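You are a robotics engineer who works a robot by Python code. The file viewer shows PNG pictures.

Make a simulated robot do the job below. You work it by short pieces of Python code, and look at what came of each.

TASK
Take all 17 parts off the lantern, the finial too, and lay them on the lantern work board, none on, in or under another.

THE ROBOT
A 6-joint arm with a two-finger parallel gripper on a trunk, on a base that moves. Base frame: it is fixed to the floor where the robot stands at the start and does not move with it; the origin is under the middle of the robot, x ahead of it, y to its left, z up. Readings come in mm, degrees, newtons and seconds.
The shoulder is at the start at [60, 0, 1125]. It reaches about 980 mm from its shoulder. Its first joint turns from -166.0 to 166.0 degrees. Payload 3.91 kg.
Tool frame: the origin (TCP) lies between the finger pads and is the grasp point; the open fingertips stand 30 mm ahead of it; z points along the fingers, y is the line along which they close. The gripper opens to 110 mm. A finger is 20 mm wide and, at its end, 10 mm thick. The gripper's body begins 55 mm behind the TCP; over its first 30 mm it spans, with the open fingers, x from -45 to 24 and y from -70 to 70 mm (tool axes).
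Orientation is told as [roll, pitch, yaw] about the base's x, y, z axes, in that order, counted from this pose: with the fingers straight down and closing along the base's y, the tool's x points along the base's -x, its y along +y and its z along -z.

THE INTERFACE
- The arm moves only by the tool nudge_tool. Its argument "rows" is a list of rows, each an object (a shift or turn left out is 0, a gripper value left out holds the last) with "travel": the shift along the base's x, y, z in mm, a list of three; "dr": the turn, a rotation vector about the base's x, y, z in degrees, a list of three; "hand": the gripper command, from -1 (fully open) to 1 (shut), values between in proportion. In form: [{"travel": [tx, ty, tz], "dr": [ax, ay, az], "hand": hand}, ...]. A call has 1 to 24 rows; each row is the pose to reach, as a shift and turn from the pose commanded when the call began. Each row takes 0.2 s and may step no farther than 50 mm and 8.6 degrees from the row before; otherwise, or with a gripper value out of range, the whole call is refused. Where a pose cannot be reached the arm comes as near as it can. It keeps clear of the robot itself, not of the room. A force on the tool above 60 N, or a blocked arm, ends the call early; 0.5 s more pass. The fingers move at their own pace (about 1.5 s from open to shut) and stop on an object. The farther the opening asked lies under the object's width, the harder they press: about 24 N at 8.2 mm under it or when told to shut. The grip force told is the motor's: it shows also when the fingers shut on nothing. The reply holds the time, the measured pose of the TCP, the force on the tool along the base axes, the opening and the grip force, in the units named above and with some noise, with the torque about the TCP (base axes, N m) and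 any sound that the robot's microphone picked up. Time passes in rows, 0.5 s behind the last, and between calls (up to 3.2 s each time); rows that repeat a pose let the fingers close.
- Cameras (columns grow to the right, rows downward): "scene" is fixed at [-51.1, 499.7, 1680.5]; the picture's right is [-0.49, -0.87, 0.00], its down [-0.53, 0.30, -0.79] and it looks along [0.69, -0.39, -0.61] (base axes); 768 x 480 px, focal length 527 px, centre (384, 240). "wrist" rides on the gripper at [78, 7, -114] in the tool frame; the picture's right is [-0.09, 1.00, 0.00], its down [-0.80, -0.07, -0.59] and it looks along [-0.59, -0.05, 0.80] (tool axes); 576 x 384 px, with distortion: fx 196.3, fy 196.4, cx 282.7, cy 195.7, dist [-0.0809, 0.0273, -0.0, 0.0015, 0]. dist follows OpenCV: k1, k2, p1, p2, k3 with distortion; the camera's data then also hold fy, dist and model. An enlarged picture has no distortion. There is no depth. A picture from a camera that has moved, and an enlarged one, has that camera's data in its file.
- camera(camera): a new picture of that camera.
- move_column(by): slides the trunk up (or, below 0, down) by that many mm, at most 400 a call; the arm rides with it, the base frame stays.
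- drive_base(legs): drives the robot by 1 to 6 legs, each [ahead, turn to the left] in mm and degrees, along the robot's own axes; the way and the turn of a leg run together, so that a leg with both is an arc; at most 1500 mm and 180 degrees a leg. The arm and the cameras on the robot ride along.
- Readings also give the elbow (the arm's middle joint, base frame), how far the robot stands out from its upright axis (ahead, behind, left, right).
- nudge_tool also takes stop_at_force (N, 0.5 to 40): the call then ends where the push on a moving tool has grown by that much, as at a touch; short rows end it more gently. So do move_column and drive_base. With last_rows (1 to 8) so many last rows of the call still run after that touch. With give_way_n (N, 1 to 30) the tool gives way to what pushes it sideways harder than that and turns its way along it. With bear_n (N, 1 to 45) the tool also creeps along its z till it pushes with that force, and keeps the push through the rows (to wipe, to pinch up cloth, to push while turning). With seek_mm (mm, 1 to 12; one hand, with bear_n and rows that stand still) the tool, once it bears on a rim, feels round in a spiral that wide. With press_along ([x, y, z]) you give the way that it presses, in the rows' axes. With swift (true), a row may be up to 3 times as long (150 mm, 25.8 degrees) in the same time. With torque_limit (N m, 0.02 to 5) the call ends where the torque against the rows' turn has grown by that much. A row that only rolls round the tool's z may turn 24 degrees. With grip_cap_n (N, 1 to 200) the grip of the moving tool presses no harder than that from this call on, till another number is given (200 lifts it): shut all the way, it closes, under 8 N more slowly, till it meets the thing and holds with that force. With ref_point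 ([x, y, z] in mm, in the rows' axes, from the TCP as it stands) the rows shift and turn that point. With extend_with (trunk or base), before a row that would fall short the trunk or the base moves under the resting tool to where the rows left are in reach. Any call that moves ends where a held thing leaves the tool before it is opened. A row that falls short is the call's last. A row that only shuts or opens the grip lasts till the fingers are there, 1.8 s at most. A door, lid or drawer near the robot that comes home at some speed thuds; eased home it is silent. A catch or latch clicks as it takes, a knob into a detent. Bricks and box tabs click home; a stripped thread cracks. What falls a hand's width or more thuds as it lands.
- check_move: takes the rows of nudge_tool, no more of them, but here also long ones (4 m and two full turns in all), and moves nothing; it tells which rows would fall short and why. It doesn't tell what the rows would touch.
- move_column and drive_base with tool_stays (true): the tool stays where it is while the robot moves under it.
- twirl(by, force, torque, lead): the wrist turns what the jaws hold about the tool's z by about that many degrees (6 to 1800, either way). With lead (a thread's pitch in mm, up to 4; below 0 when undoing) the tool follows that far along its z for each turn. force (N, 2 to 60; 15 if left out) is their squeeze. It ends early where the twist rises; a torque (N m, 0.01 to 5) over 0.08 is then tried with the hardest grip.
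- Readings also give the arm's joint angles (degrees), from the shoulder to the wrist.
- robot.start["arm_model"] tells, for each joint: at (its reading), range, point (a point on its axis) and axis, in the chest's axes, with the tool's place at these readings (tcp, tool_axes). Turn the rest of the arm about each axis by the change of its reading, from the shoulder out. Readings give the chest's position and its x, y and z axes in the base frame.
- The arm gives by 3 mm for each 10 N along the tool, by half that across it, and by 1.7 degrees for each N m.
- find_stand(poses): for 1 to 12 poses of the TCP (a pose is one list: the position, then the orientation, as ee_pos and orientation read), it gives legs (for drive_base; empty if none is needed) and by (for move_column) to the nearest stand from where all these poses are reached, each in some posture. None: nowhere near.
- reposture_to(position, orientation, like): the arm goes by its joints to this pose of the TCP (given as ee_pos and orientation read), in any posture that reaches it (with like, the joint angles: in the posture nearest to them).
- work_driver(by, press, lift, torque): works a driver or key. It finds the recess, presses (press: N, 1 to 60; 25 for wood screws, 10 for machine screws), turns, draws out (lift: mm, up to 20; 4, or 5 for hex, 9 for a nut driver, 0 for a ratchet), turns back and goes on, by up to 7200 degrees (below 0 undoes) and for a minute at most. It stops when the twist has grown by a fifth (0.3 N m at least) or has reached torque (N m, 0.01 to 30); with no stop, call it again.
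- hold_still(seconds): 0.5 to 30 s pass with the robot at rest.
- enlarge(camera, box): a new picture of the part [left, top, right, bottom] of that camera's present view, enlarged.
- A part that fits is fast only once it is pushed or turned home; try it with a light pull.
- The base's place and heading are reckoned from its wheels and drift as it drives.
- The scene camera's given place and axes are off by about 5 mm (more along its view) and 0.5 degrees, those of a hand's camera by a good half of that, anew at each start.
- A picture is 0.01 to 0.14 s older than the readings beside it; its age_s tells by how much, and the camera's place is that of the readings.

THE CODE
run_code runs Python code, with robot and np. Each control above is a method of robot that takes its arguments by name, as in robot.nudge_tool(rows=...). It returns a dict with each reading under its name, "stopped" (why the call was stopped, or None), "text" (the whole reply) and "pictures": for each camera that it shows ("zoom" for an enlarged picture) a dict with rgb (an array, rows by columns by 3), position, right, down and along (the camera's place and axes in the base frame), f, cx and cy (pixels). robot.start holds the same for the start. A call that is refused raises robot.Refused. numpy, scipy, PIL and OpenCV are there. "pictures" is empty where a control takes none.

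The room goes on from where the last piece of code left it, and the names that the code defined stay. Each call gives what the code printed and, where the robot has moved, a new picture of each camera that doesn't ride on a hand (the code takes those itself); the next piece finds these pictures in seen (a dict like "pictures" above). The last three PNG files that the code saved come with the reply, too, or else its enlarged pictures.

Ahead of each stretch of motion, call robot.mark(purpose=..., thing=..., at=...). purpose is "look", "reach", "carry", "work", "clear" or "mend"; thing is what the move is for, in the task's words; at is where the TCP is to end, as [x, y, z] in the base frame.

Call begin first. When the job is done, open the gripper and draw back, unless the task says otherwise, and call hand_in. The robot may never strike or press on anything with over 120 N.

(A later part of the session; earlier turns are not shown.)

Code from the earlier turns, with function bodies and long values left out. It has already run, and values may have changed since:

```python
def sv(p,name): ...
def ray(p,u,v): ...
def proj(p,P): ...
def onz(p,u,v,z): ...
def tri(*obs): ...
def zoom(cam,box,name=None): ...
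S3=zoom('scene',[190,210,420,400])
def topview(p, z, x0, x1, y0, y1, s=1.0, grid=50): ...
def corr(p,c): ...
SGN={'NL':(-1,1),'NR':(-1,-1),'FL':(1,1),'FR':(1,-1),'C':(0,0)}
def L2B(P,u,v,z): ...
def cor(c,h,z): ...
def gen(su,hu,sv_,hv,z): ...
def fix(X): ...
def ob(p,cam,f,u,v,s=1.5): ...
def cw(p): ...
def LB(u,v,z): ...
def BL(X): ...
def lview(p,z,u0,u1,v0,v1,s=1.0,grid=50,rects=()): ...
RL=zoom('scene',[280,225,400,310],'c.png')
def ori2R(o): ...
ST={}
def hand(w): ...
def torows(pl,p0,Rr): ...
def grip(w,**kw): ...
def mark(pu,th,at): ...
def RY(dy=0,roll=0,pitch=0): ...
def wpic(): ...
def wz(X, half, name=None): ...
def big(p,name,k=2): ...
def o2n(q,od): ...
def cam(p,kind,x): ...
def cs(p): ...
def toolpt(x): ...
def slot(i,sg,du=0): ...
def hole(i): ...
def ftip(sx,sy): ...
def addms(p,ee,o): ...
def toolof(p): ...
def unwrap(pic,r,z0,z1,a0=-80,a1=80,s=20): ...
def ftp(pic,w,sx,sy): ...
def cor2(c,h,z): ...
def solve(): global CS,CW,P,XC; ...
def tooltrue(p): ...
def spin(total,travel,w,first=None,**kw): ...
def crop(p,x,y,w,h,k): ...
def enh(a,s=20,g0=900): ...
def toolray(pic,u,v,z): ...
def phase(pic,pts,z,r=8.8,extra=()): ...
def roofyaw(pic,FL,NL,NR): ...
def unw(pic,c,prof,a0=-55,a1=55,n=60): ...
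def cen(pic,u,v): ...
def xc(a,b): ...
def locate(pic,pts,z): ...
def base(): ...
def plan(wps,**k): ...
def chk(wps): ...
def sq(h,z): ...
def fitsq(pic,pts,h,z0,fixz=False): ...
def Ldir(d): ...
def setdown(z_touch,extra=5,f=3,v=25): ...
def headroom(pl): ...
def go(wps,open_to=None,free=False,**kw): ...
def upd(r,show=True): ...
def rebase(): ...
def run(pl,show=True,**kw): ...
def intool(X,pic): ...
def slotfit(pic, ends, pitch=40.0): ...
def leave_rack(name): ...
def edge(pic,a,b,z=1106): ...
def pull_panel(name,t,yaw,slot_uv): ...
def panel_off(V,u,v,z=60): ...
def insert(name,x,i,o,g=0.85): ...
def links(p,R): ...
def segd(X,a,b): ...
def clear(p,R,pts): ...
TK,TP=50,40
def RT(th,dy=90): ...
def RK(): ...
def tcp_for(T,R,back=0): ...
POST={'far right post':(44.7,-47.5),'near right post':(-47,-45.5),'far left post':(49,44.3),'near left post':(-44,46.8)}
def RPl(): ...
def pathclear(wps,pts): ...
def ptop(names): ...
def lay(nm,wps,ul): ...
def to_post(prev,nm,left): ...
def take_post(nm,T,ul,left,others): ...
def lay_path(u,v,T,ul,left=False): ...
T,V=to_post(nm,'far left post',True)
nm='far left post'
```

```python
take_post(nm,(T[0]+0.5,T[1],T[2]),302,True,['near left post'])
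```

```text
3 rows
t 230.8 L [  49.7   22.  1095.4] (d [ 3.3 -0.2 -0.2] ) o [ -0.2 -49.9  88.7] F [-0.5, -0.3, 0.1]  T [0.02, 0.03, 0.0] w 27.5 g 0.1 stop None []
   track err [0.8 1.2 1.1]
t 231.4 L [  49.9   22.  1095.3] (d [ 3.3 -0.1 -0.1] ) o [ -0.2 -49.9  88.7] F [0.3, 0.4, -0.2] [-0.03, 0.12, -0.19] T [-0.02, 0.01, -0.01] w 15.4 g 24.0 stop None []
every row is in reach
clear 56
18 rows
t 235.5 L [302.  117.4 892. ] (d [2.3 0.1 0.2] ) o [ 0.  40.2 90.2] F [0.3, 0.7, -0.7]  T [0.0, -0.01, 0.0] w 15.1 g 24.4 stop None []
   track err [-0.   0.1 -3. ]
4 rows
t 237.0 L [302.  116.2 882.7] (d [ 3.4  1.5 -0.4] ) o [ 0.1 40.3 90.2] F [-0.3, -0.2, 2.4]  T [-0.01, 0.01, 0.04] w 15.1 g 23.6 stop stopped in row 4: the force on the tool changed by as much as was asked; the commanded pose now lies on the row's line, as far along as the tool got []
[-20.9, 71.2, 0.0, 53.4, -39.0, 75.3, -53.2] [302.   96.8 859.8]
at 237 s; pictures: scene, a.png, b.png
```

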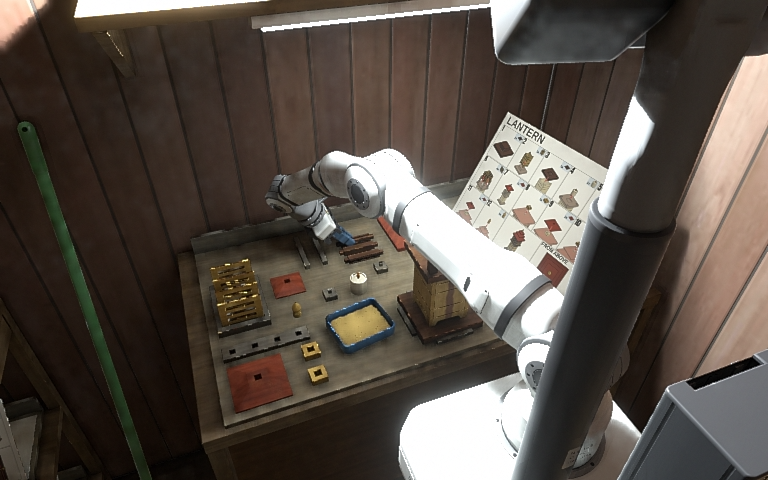

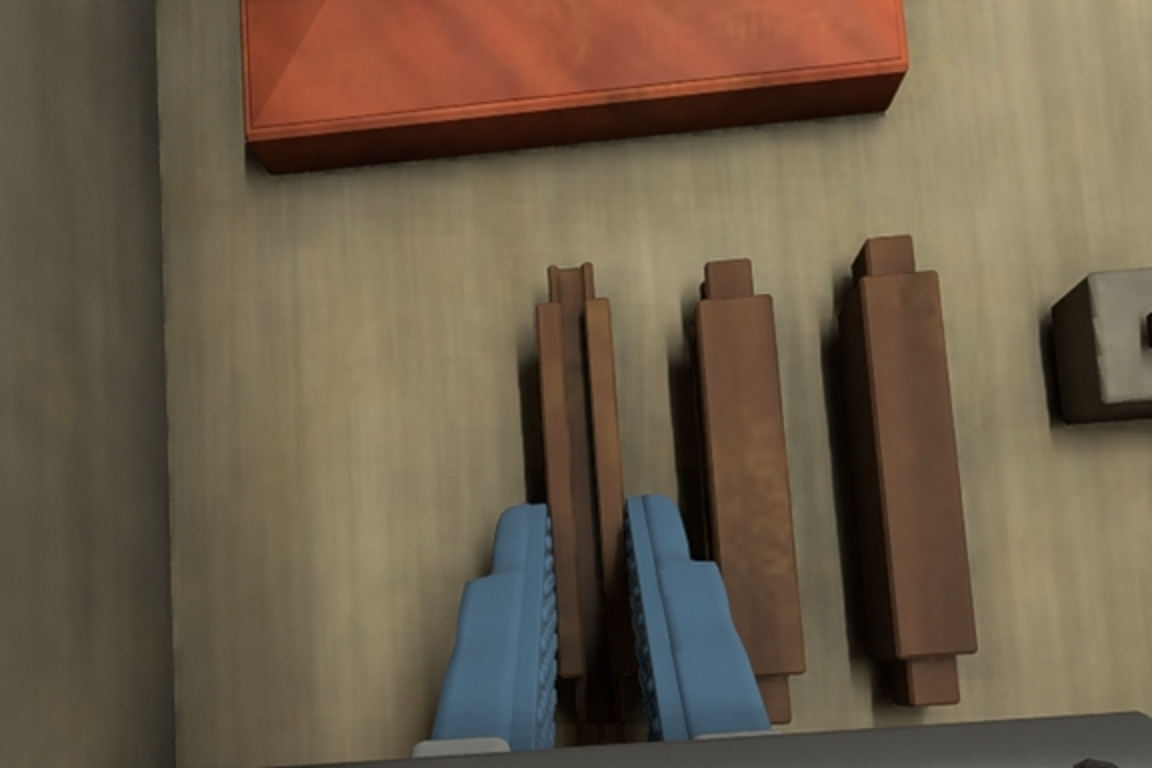

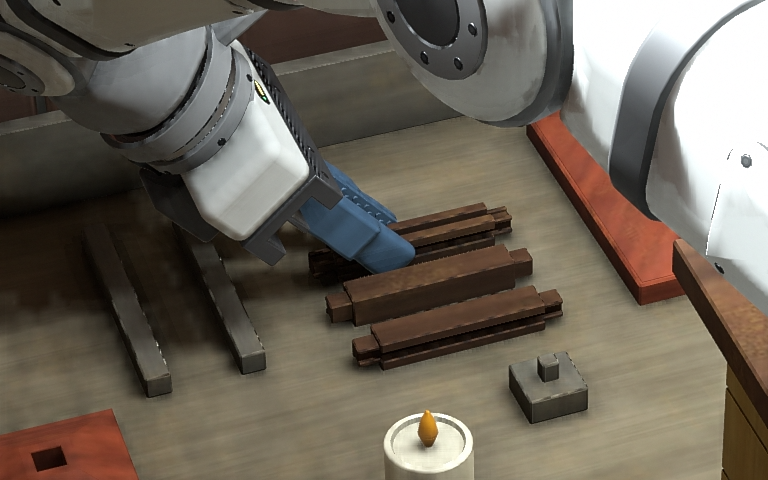

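```python
print('fence top',BL(tri((cs(S3),95,67),(cs(S3),95,67))[0]) if False else '')
print('peg',locate(ST['pic'],[(0,0)],853) if False else '')
T,V=to_post(nm,'near left post',True);nm='near left post'
print('peg corners',[BL(onz(cs(RL),u,v,853)) for u,v in ((597,279),(657,264))], 'rail end',[BL(onz(cs(RL),u,v,853)) for u,v in ((291,227),(316,222))])
```

```text
fence top 
peg 
4 rows
t 238.4 L [301.6 118.3 917.5] (d [ 1.4 -0.5  1. ] ) o [-0.  40.2 90.2] F [-0.4, -0.2, 0.6]  T [0.01, 0.02, -0.03] w 23.2 g 0.1 stop None []
   track err [-0.4  1.  -0.2]
every row is in reach
17 rows
t 242.2 L [ -45.1    3.7 1109.7] (d [ 3.9 -1.4  0. ] ) o [ -0.5 -49.9  89. ] F [-0.3, -0.4, 0.0]  T [0.03, -0.01, -0.01] w 32.4 g 0.0 stop None []
   track err [ 0.  -0.4 -0.7]
[25.1, 9.5, 0.0, 133.1, 47.3, 71.4, -144.7]
[[576.  155.6]
 [496.1 163.8]
 [603.7 577.6]
 [521.3 583.2]]
peg corners [array([168.5,  75.7, 853. ]), array([168.1,  48.9, 853. ])] rail end [array([247.3, 185.1, 853. ]), array([246.5, 174.2, 853. ])]
at 242 s; pictures: scene, a.png, b.png
```

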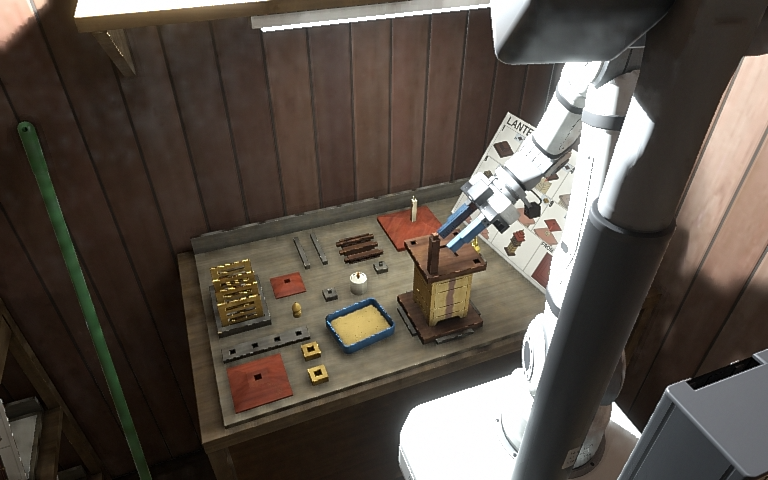

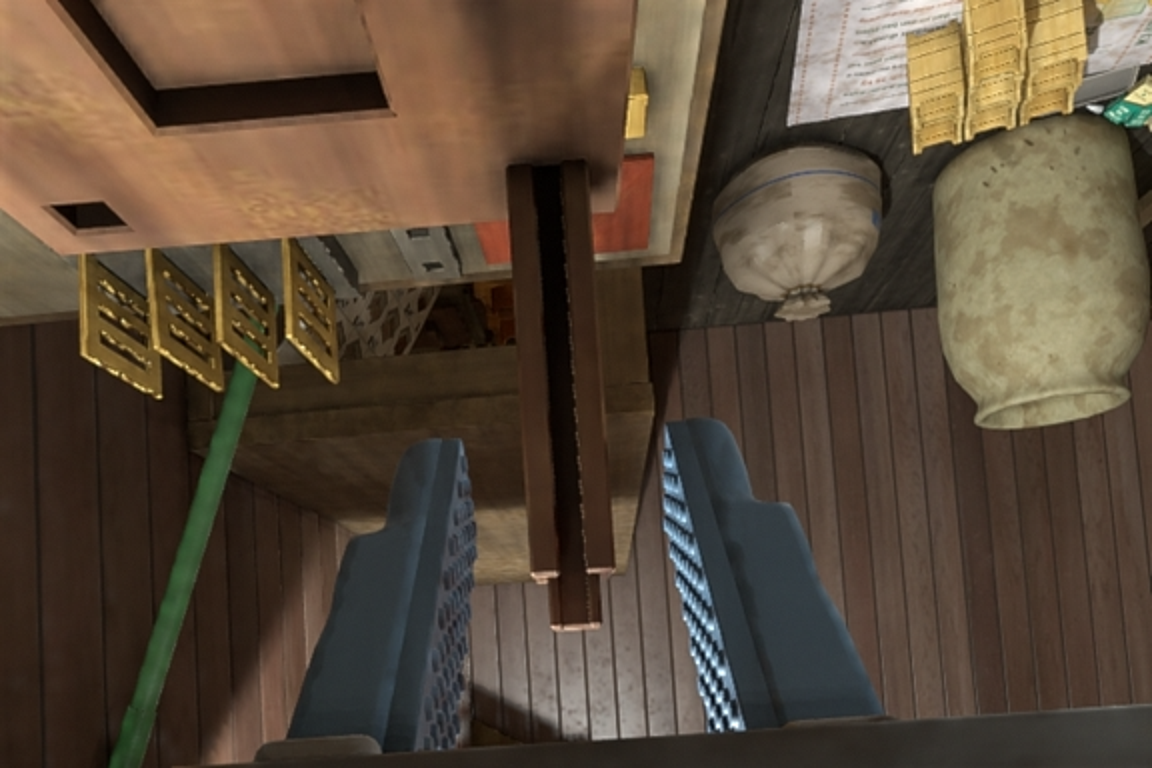

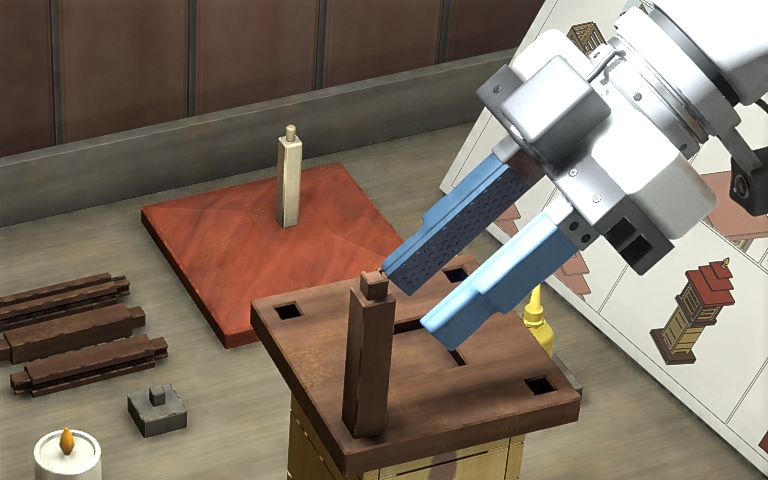

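```python
print(base(), ST['p'])
```

```text
(array([ 543.1,    9.2, 1110.2]), Rotation.from_matrix(array([[-0.1, -1. ,  0.1],
                            [-0.6,  0.2,  0.8],
                            [-0.8,  0. , -0.6]]))) [ 543.1    8.9 1109.7]
at 242 s; pictures: none, as the robot has not moved
```

```python
print(TK,TP,POST,T)
def lay_path2(u,v,T,ul,vl):
    up=(u,T[1],1075+30)
    mid=(max(u,0)+105,75,1115)
    return [dict(p=tcp_for(up,RK()),v=90,r=10),dict(p=tcp_for(mid,RT(25)),R=RT(25),r=50),dict(p=tcp_for((ul,vl,950),RPl()),R=RPl(),r=35),dict(p=tcp_for((ul,vl,872),RPl()),v=150)]
wps=lay_path2(T[0],POST[nm][1],T,200,152)
chk([dict(p=tcp_for(T,RK()))]+wps)
for w in wps: print(BL(w['p']))
big(zoom('scene',[230,150,470,300]),'a.png')
big(wpic(),'b.png')
```

```text
50 40 {'far right post': (44.7, -47.5), 'near right post': (-47, -45.5), 'far left post': (49, 44.3), 'near left post': (-44, 46.8)} (-44, 46.3, 1075)
every row is in reach
[ -44.6   23.3 1124.3]
[ 105.    62.3 1142.2]
[200.  171.3 973. ]
[200.  171.3 895. ]
at 242 s; pictures: scene, a.png, b.png
```

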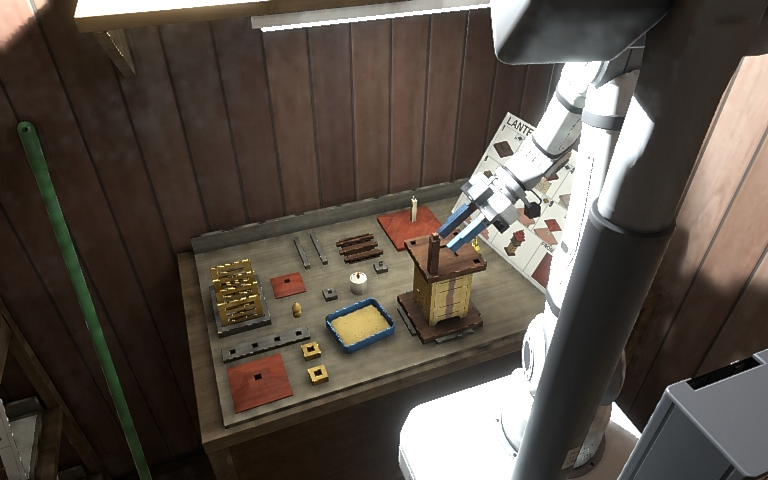

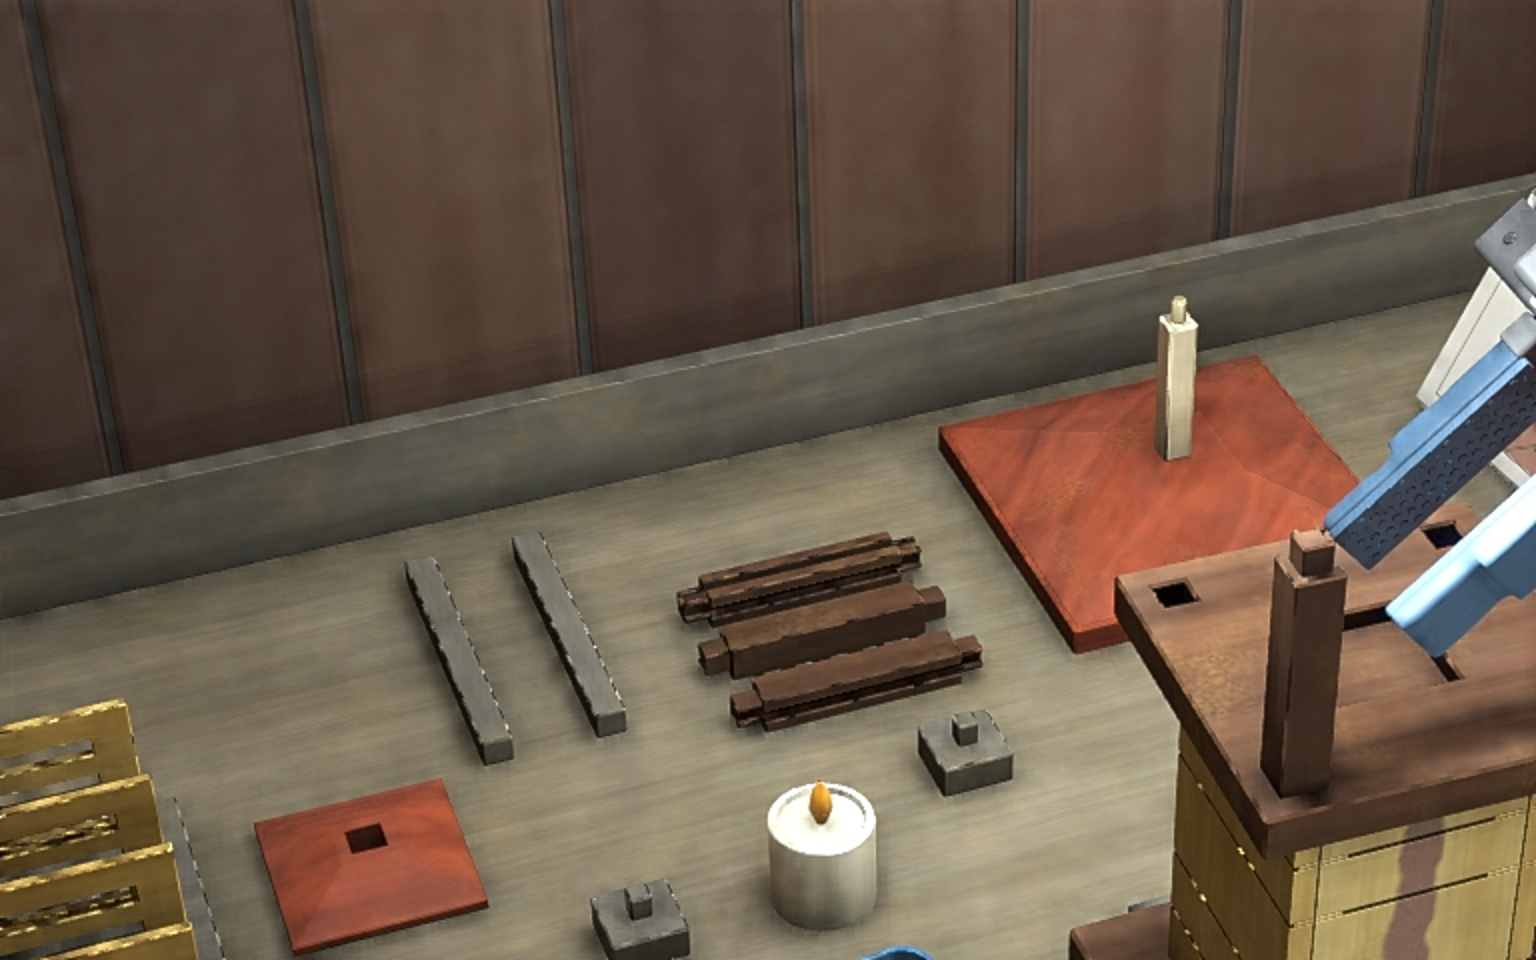

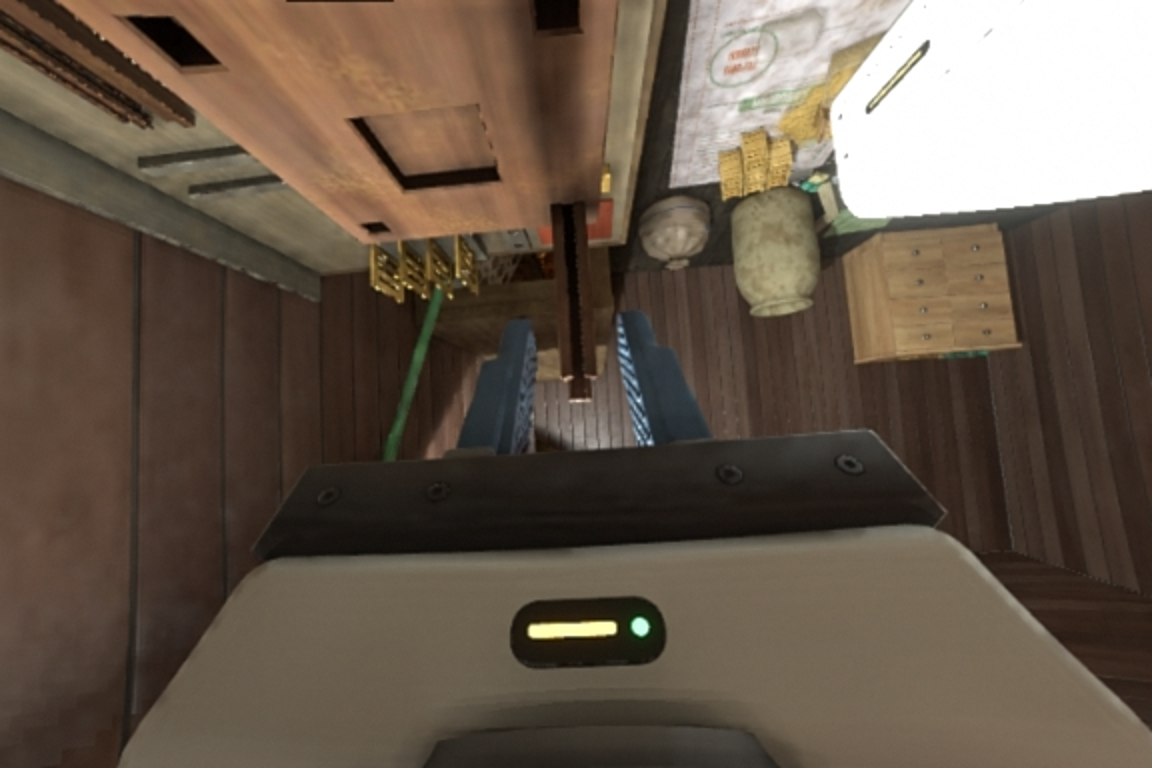

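```python
ul,vl=200,152
mark('reach',nm,tcp_for(T,RK()))
go([dict(p=tcp_for(T,RK()),w=27,v=80)])
r=grip(0); print(r['grip_width']); assert 12<r['grip_width']<17
wps=lay_path2(T[0],POST[nm][1],T,ul,vl)
mark('carry',nm,tcp_for((ul,vl,861),RPl()))
r=go(wps); print(r['text']); assert not r['stopped'] and r['grip_width']>12
r=go([dict(p=tcp_for((ul,vl,856),RPl()),v=25)],stop_at_force=3)
print(r['text'],BL(toolpt([0,0,30])))
big(zoom('wrist',[170,30,400,230]),'a.png'); zoom('scene',[270,195,410,305],'b.png')
```

```text
3 rows
t 243.1 L [ -44.9   23.4 1094.6] (d [4.6 0.1 2.1] ) o [ -0.4 -49.9  89. ] F [-0.1, -0.1, -0.4]  T [0.02, 0.0, 0.0] w 26.5 g 0.1 stop None []
   track err [-0.3  0.1  0.4]
t 243.9 L [ -44.5   23.1 1096. ] (d [4.  2.1 0.8] ) o [ -0.5 -49.9  89. ] F [-0.6, -0.6, -0.1] [0.22, -0.1, 0.32] T [0.03, 0.01, 0.02] w 15.5 g 23.9 stop None []
15.5
18 rows
t 248.0 L [200.2 171.1 894.5] (d [2.9 0.3 0.4] ) o [ 0.1 40.  90.3] F [0.5, -0.3, -0.4]  T [-0.02, -0.01, 0.0] w 15.3 g 23.7 stop None []
   track err [ 0.2 -0.1 -0.5]
time: 248.0
ee_pos: [809.9, 142.3, 894.7]
orientation: [0.1, 40.0, 82.6]
wrist_force: [0.5, -0.3, -0.4]
ft_torque: [-0.02, -0.01, 0.0]
grip_width: 15.3
gripper_force: 23.7
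joint angles: [-28.6, 59.3, 0.0, 77.6, -37.6, 69.1, -40.6]
elbow: [567.0, 176.3, 1299.0]
joints allow a turn about the tool's z of: [210.0, -130.0]
trunk travel left (down, up): [-550.0, 60.0]
robot x, y, heading: [160.8, 61.6, -8.7]
stands out: [684.0, 260.0, 375.0, 263.0]
chest position: [161.9, 61.8, 1125.4]
chest axes: [[0.9886, -0.1505, -0.0001], [0.1505, 0.9886, 0.0], [0.0001, 0.0, 1.0]]
stops so far: 1
4 rows
t 249.4 L [201.7 170.6 883.5] (d [ 4.  -0.3  0. ] ) o [ 0.1 40.  90.2] F [0.5, 0.2, 1.2]  T [-0.04, -0.02, 0.02] w 15.3 g 23.9 stop stopped in row 4: the force on the tool changed by as much as was asked; the commanded pose now lies on the row's line, as far along as the tool got []
time: 249.4
ee_pos: [811.9, 141.3, 883.5]
orientation: [0.1, 40.0, 82.5]
wrist_force: [0.5, 0.2, 1.2]
ft_torque: [-0.04, -0.02, 0.02]
grip_width: 15.3
gripper_force: 23.9
joint angles: [-28.6, 60.5, 0.0, 77.0, -37.8, 68.6, -40.2]
elbow: [564.1, 178.4, 1288.7]
joints allow a turn about the tool's z of: [210.0, -130.0]
trunk travel left (down, up): [-550.0, 60.0]
robot x, y, heading: [160.8, 61.6, -8.7]
stands out: [685.0, 260.0, 375.0, 263.0]
chest position: [161.8, 61.8, 1125.4]
chest axes: [[0.9886, -0.1505, 0.0], [0.1505, 0.9886, 0.0], [0.0001, 0.0, 1.0]]
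stops so far: 1
stopped in row 4: the force on the tool changed by as much as was asked; the commanded pose now lies on the row's line, as far along as the tool got [201.7 151.3 860.5]
at 249 s; pictures: scene, a.png, b.png
```

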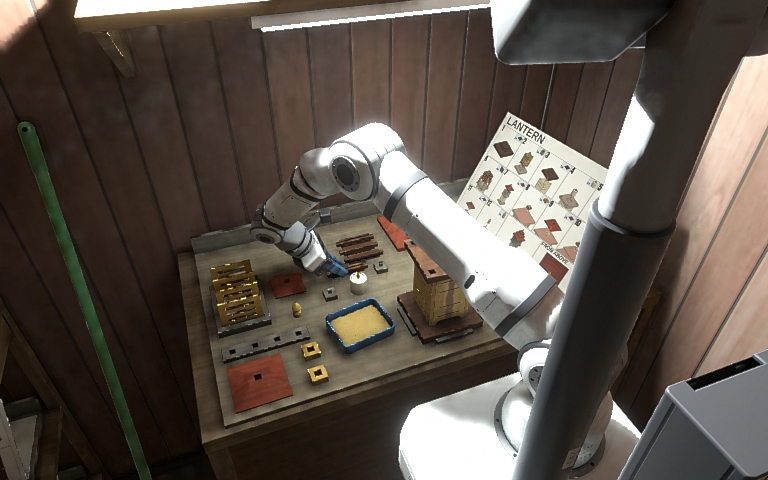

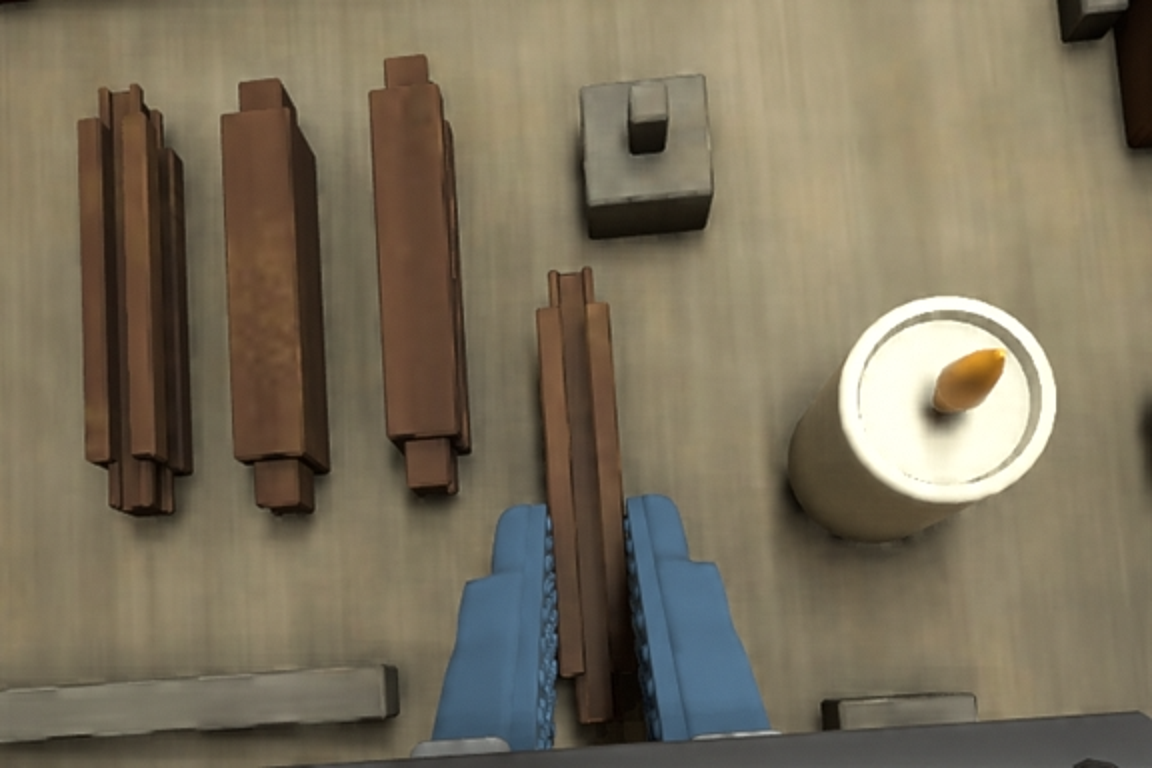

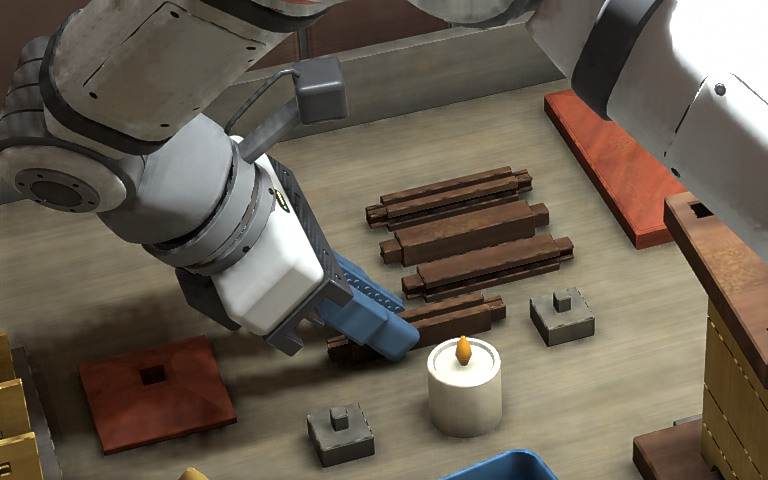

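```python
mark('clear',nm,base()[0]+[0,0,35])
r=go([dict(p=base()[0]+[0,0,35],v=160)],open_to=23)
Rp=RY(90-1.4)
pre=LB(-40.7,1.3,1088)
wps=[dict(p=LB(150,130,1050),R=RT(-15),r=50,w=45),dict(p=LB(50,50,1105),R=Rp,r=40,w=56),dict(p=pre,R=Rp,w=56)]
pl=plan(wps)
for p,R,w in pl: print(np.round(BL(p+30*R.apply([0,0,1.]))),w)
chk(wps)
mark('reach','platform',LB(-40.7,1.3,1051.5))
r=go(wps)
pw=wpic();big(pw,'a.png'); big(zoom('scene',[380,200,520,350]),'b.png',1)
```

```text
4 rows
t 250.9 L [200.2 169.6 922. ] (d [ 3.1 -0.8 -1. ] ) o [ 0.1 40.  90.2] F [-0.1, -0.1, 0.1]  T [0.04, 0.03, -0.01] w 23.4 g 0.0 stop None []
   track err [ 0.2 -1.7  3.5]
[196. 149. 905.] 24.576588684420337
[187. 144. 928.] 28.610439430003144
[173. 135. 963.] 34.92927262680319
[ 156.  125. 1000.] 41.7272195046009
[ 131.  108. 1029.] 46.968512680395165
[  99.   85. 1048.] 50.6005945833537
[  66.   62. 1065.] 54.204446676768825
[  28.   39. 1070.] 56.0
[  -8.   19. 1064.] 56.0
[ -32.    6. 1060.] 56.0
[ -41.    1. 1058.] 56.0
every row is in reach
11 rows
t 253.6 L [ -42.2    1.4 1089.9] (d [3.3 1.  1.8] ) o [-0.2  0.  88.8] F [-0.1, 0.4, 0.1]  T [0.01, -0.03, 0.03] w 56.2 g 0.0 stop None []
   track err [-1.5  0.1  1.9]
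at 254 s; pictures: scene, a.png, b.png
```

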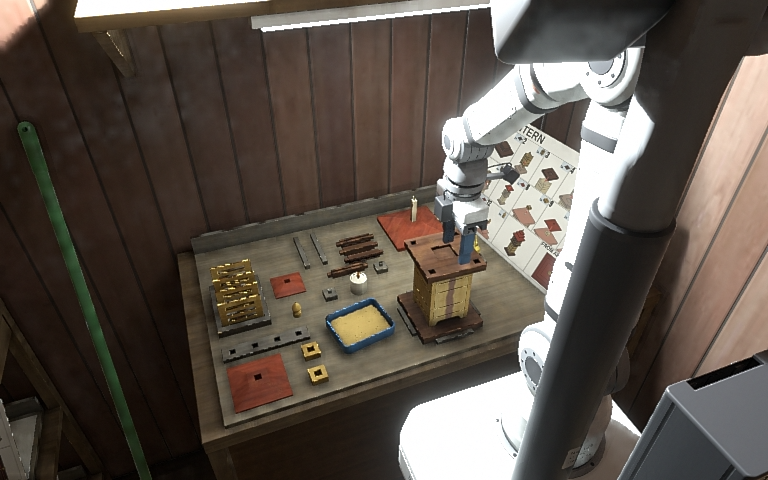

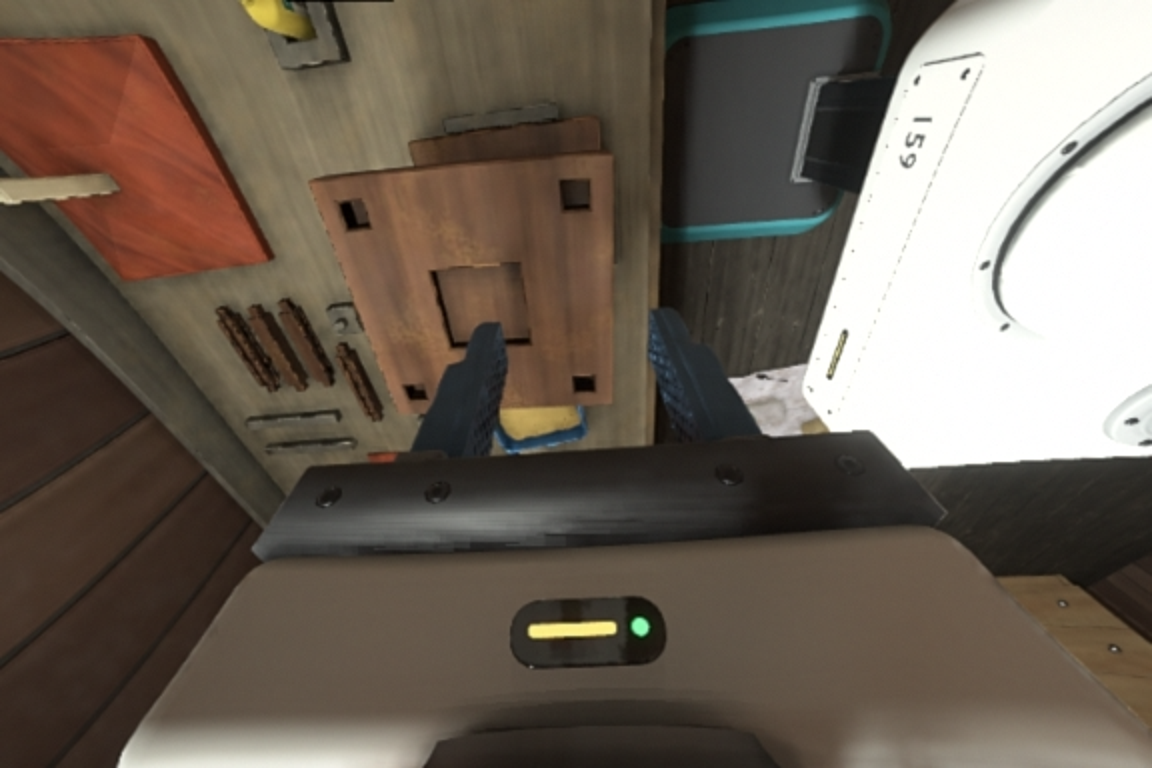

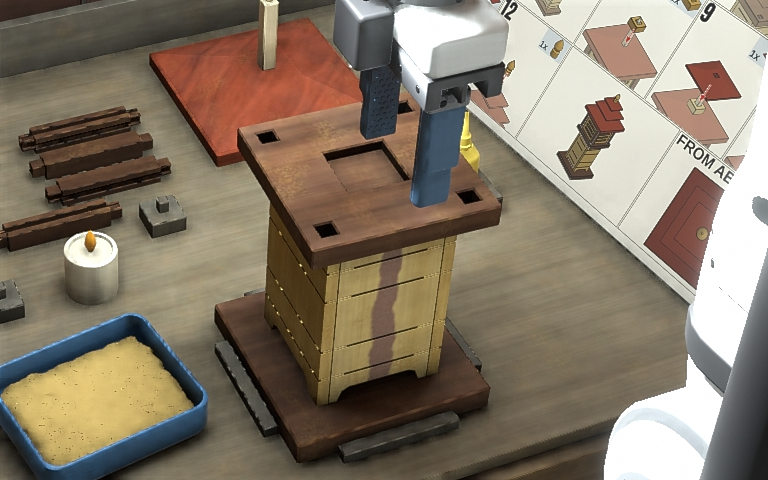

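```python
pz=zoom('wrist',[140,60,330,225]); big(pz,'a.png')
print(pz['rgb'].shape)
```

```text
(384, 576, 3)
at 254 s; pictures: a.png
```

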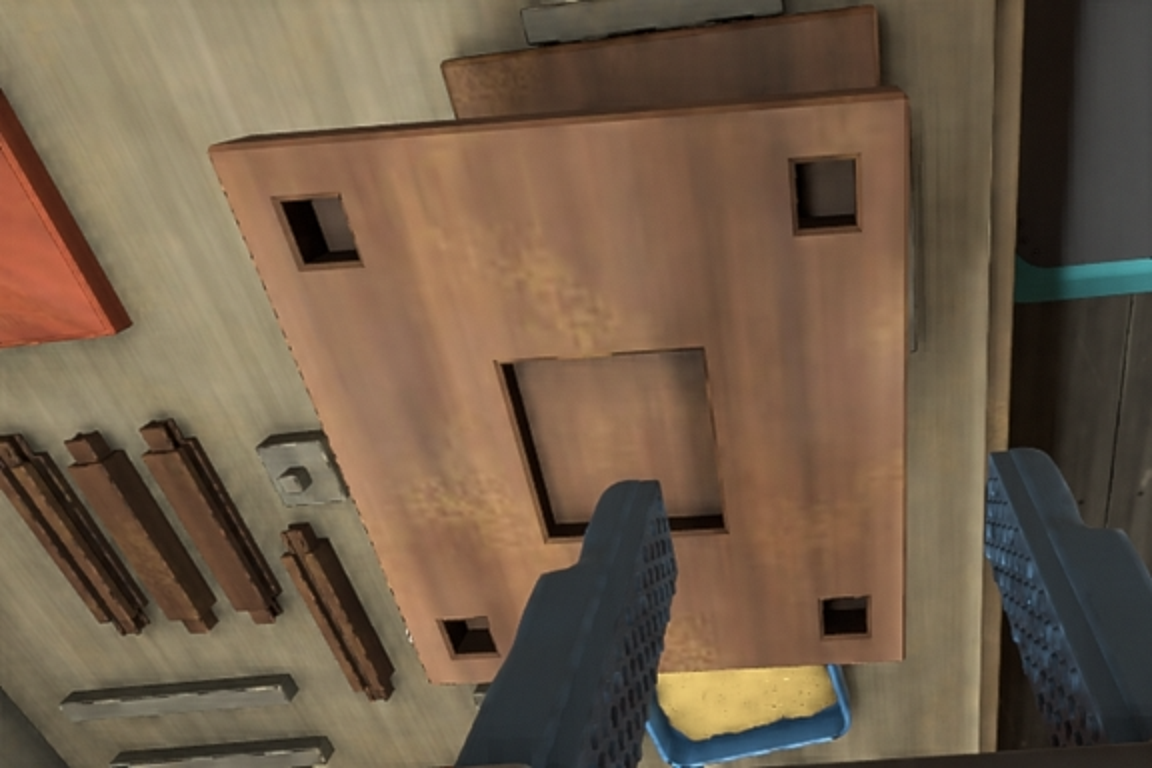

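```python
print(SGN)
rel,yaw=fitsq(pz,{'FR':(209,153),'NR':(909,97),'NL':(903,660),'FL':(429,683)},60.5,1026)
zt=BL(tooltrue(pz)[0])[2]+rel[2]
print(np.array(locate(pz,[(494,361),(706,347),(728,533),(543,543)],zt)))
print(np.array(locate(pz,[(209,153),(909,97),(903,660),(429,683)],zt)))
# recess floor far corner
for z in (zt-4,zt-5,zt-6,zt-7): print(z,locate(pz,[(555,524),(722,514),(513,364)],z))
print(BL(base()[0]),BL(ST['p']))
# card lean
ps=robot.camera(camera='scene')['pictures']['scene']
o,d=ray(cs(ps),507,112)
A=LB(330,-197,853);B=LB(-84,-250,853);n=(A-B)/np.linalg.norm(A-B)
X=o+d*((A-o)@n)/(d@n);print('card top',BL(X))
```

```text
{'NL': (-1, 1), 'NR': (-1, -1), 'FL': (1, 1), 'FR': (1, -1), 'C': (0, 0)}
centre [  -0.3   -1.1 1026. ] yaw -2.5 res 2.7 tool [ -43.7    0.7 1089. ] rel [ 43.4  -1.8 -63. ]
[[  20.   -23.  1026. ]
 [ -22.4  -21.2 1026. ]
 [ -20.1   20.8 1026. ]
 [  22.3   18.9 1026. ]]
[[  57.7  -63.7 1026. ]
 [ -63.6  -59.  1026. ]
 [ -58.    61.7 1026. ]
 [  63.3   56.4 1026. ]]
1021.9815769876197 [array([  19.8,   16.5, 1022. ]), array([ -18.9,   18. , 1022. ]), array([  18. ,  -20.7, 1022. ])]
1020.9815769876197 [array([  20.2,   17. , 1021. ]), array([ -18.7,   18.5, 1021. ]), array([  18.3,  -20.4, 1021. ])]
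1019.9815769876197 [array([  20.5,   17.5, 1020. ]), array([ -18.5,   19.1, 1020. ]), array([  18.7,  -20.1, 1020. ])]
1018.9815769876197 [array([  20.9,   18.1, 1019. ]), array([ -18.4,   19.6, 1019. ]), array([  19.1,  -19.8, 1019. ])]
[ -41.     1.3 1088.4] [ -42.2    1.4 1089.9]
card top [ 349.2 -346.9 1115.5]
at 254 s; pictures: none, as the robot has not moved
```

```python
Rp=RY(87.5)
r=go([dict(p=LB(-39.0,1.3,1057),R=Rp,w=51,v=110)])
r=go([dict(p=LB(-39.0,1.3,1049.5),v=25)],stop_at_force=2.5)
big(zoom('wrist',[200,110,370,225]),'a.png'); zoom('scene',[400,215,500,290],'b.png')
```

```text
3 rows
t 254.8 L [ -39.    -0.2 1057.3] (d [ 3.5 -0.7  0.5] ) o [-0.2  0.  87.8] F [0.1, 0.0, -0.6]  T [0.02, -0.02, 0.02] w 51.2 g 0.0 stop None []
   track err [ 0.  -1.5  0.3]
2 rows
t 255.7 L [ -39.1    0.8 1050.8] (d [ 3.2 -0.1  1.6] ) o [-0.2  0.1 87.9] F [0.4, 0.0, 0.6]  T [0.04, 0.04, 0.0] w 51.2 g 0.1 stop None []
   track err [-0.1 -0.5  1.3]
at 256 s; pictures: scene, a.png, b.png
```

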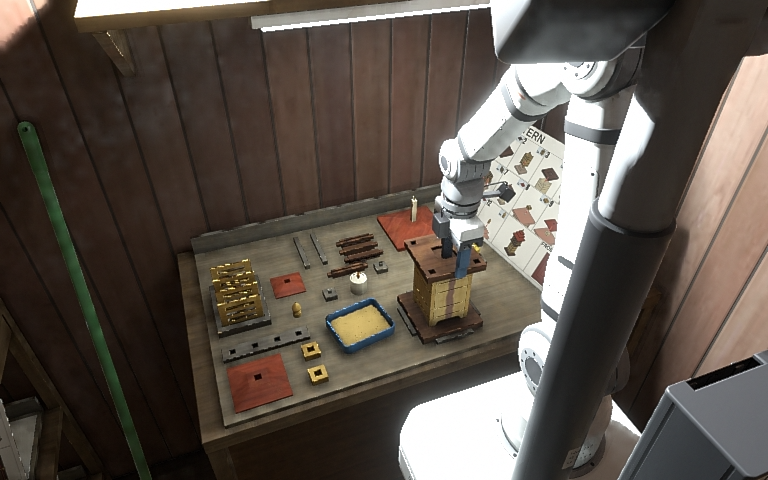

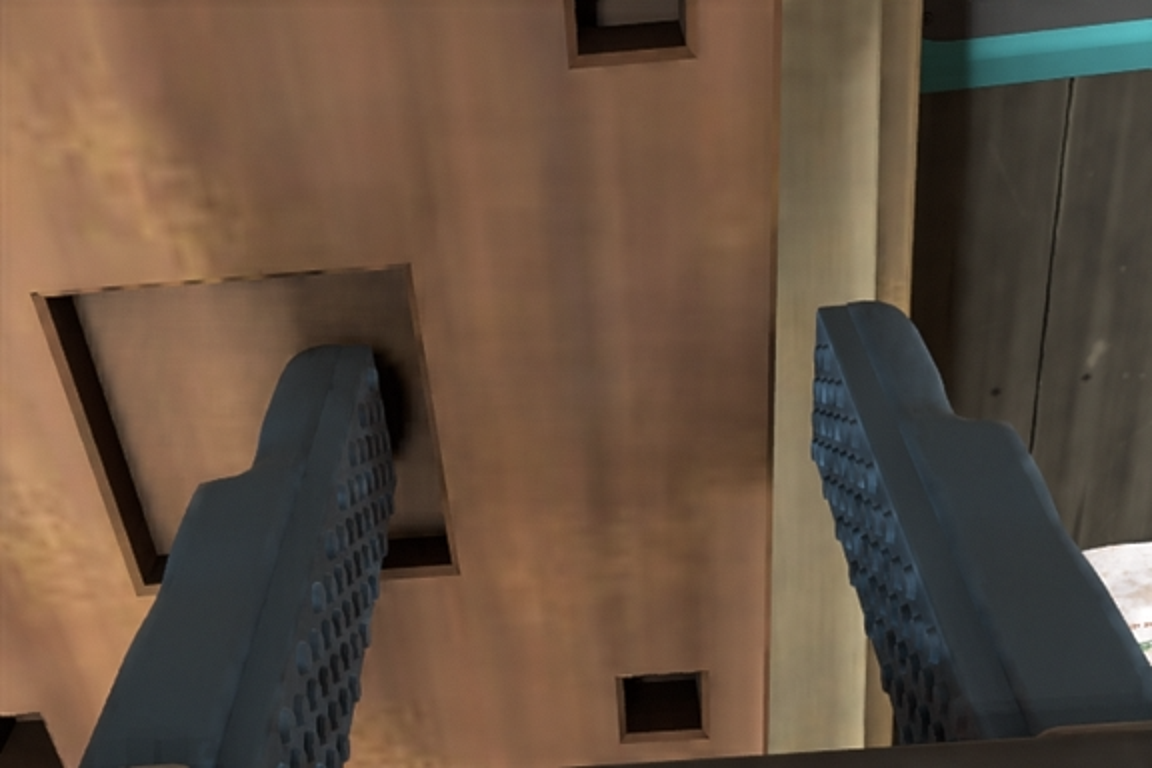

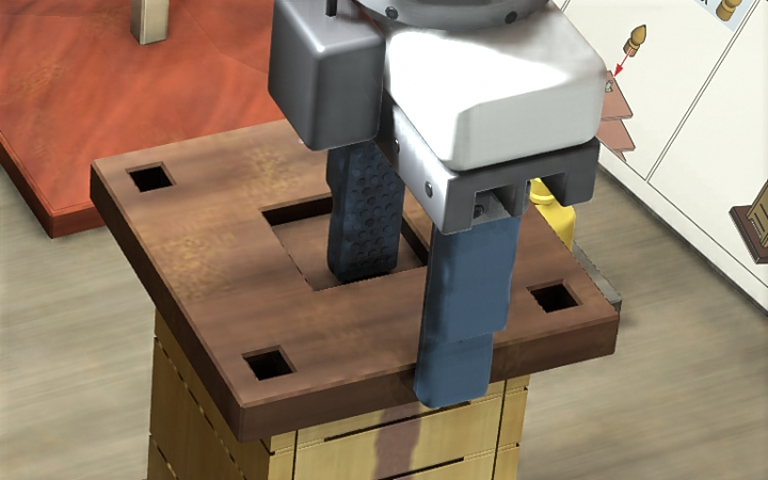

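```python
r=grip(0); print(r['grip_width']); assert 35<r['grip_width']<44
mark('carry','platform',LB(-60,-158,892))
c=BL(base()[0])
r=go([dict(p=LB(c[0],c[1],c[2]+28),v=25)],stop_at_force=10)
big(zoom('wrist',[150,40,400,225]),'a.png'); big(zoom('scene',[385,205,505,345]),'b.png')
```

```text
t 256.5 L [ -39.5    0.4 1051.2] (d [3.2 0.5 1.1] ) o [ 0.   0.1 87.9] F [0.3, 0.3, -0.6] [-0.23, 0.1, 0.03] T [0.0, 0.06, -0.01] w 41.3 g 24.0 stop None []
41.3
6 rows
t 258.2 L [ -38.8    2.  1076.5] (d [2.7 1.2 1.7] ) o [ 0.1  0.1 87.8] F [-0.2, 0.1, -1.6]  T [0.02, 0.1, 0.02] w 41.3 g 23.7 stop None []
   track err [ 0.2  0.8 -1.3]
at 258 s; pictures: scene, a.png, b.png
```

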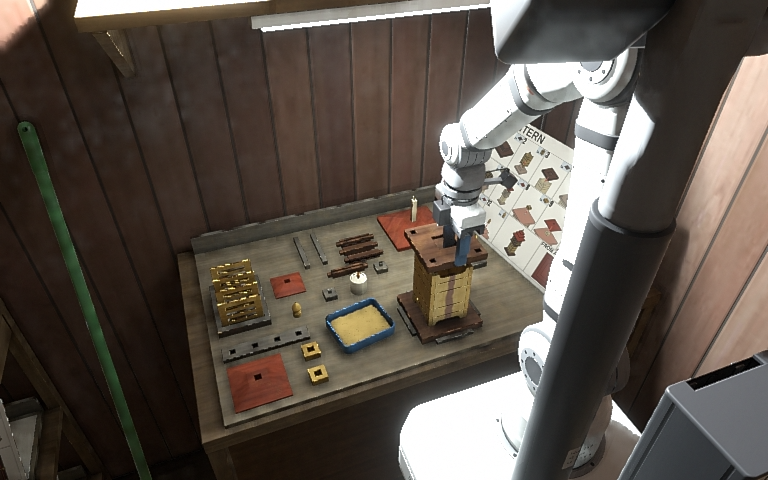

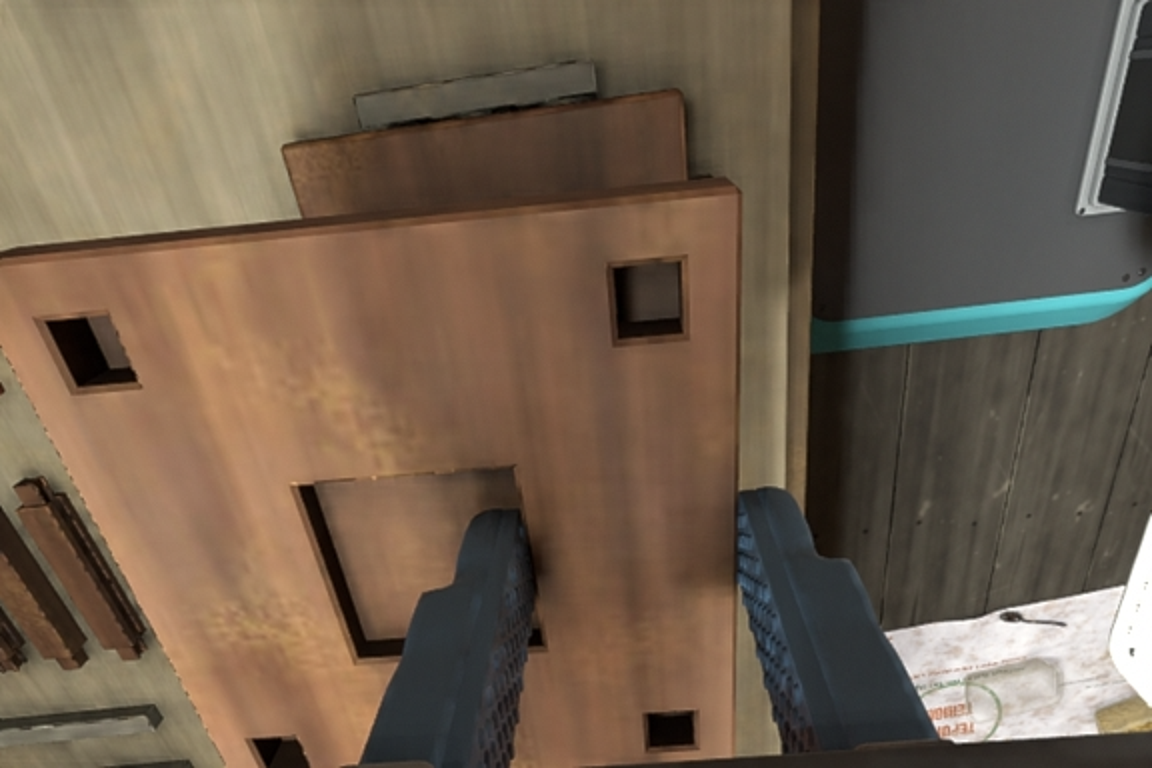

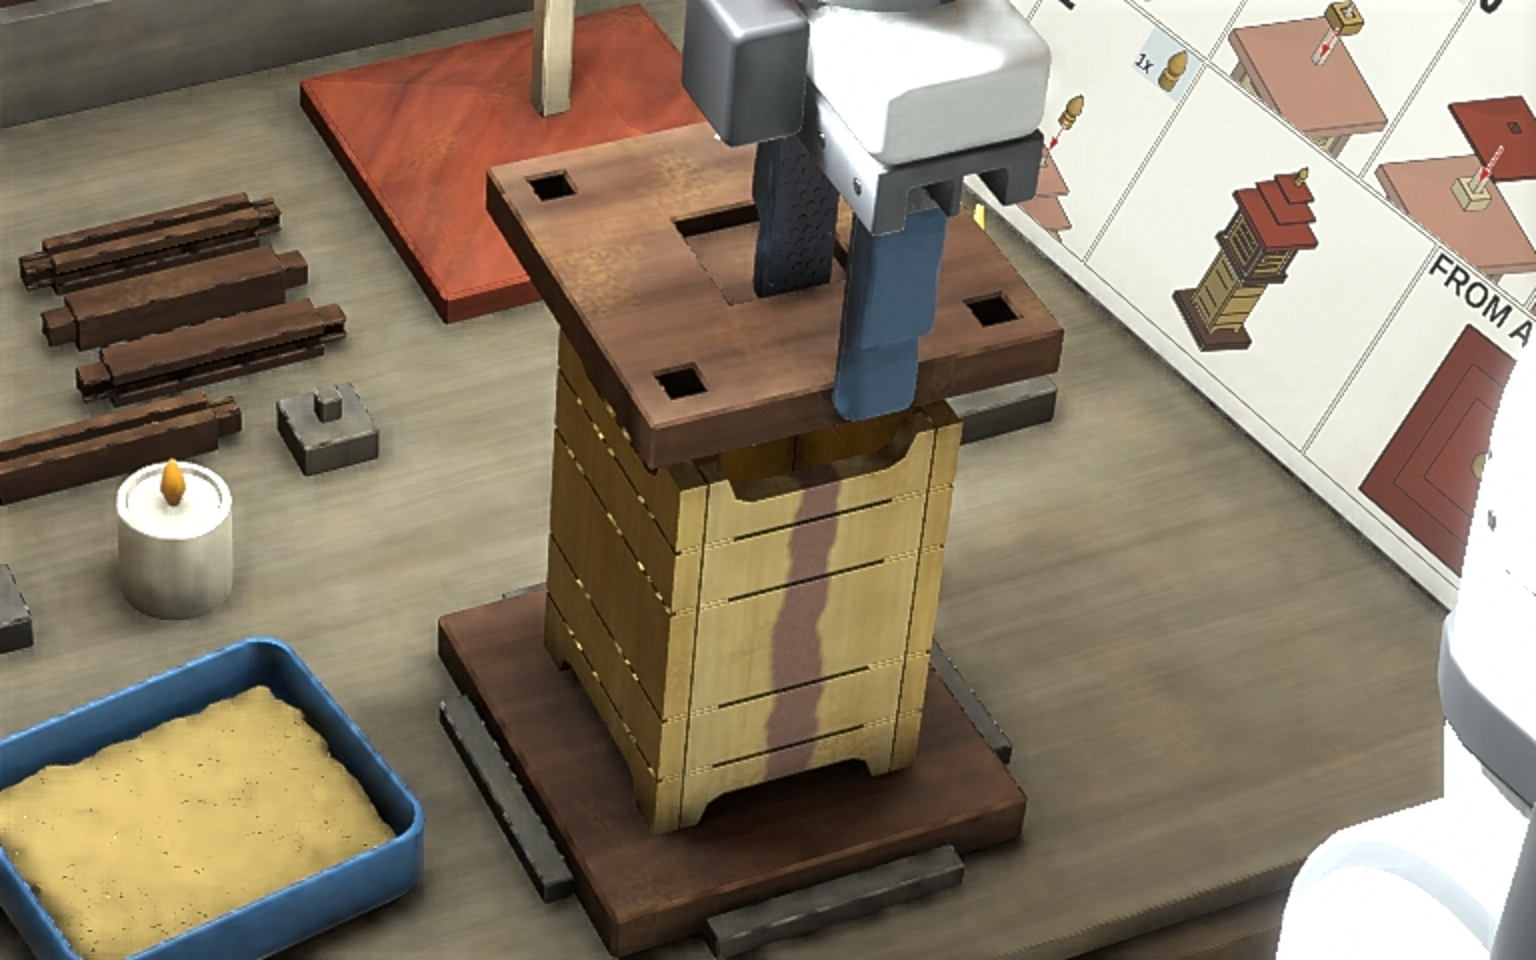

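```python
wps=[dict(p=LB(-39,1.3,1103),v=120,r=15),dict(p=LB(-60,-158,1100),R=RY(90),v=200,r=35),dict(p=LB(-60,-158,935),v=180)]
chk(wps)
r=go(wps)
print(r['joint angles'])
pw=wpic();big(pw,'a.png'); big(zoom('scene',[400,220,560,350]),'b.png')
```

```text
every row is in reach
11 rows
t 260.9 L [ -59.3 -158.5  935.1] (d [ 2.6 -1.5 -0.3] ) o [ 0.2  0.  90.1] F [-0.1, 0.3, -1.9]  T [0.01, 0.08, 0.02] w 41.3 g 24.0 stop None []
   track err [ 0.7 -0.5  0.1]
[26.5, 23.4, 0.0, 137.2, -0.5, 19.5, -117.0]
at 261 s; pictures: scene, a.png, b.png
```

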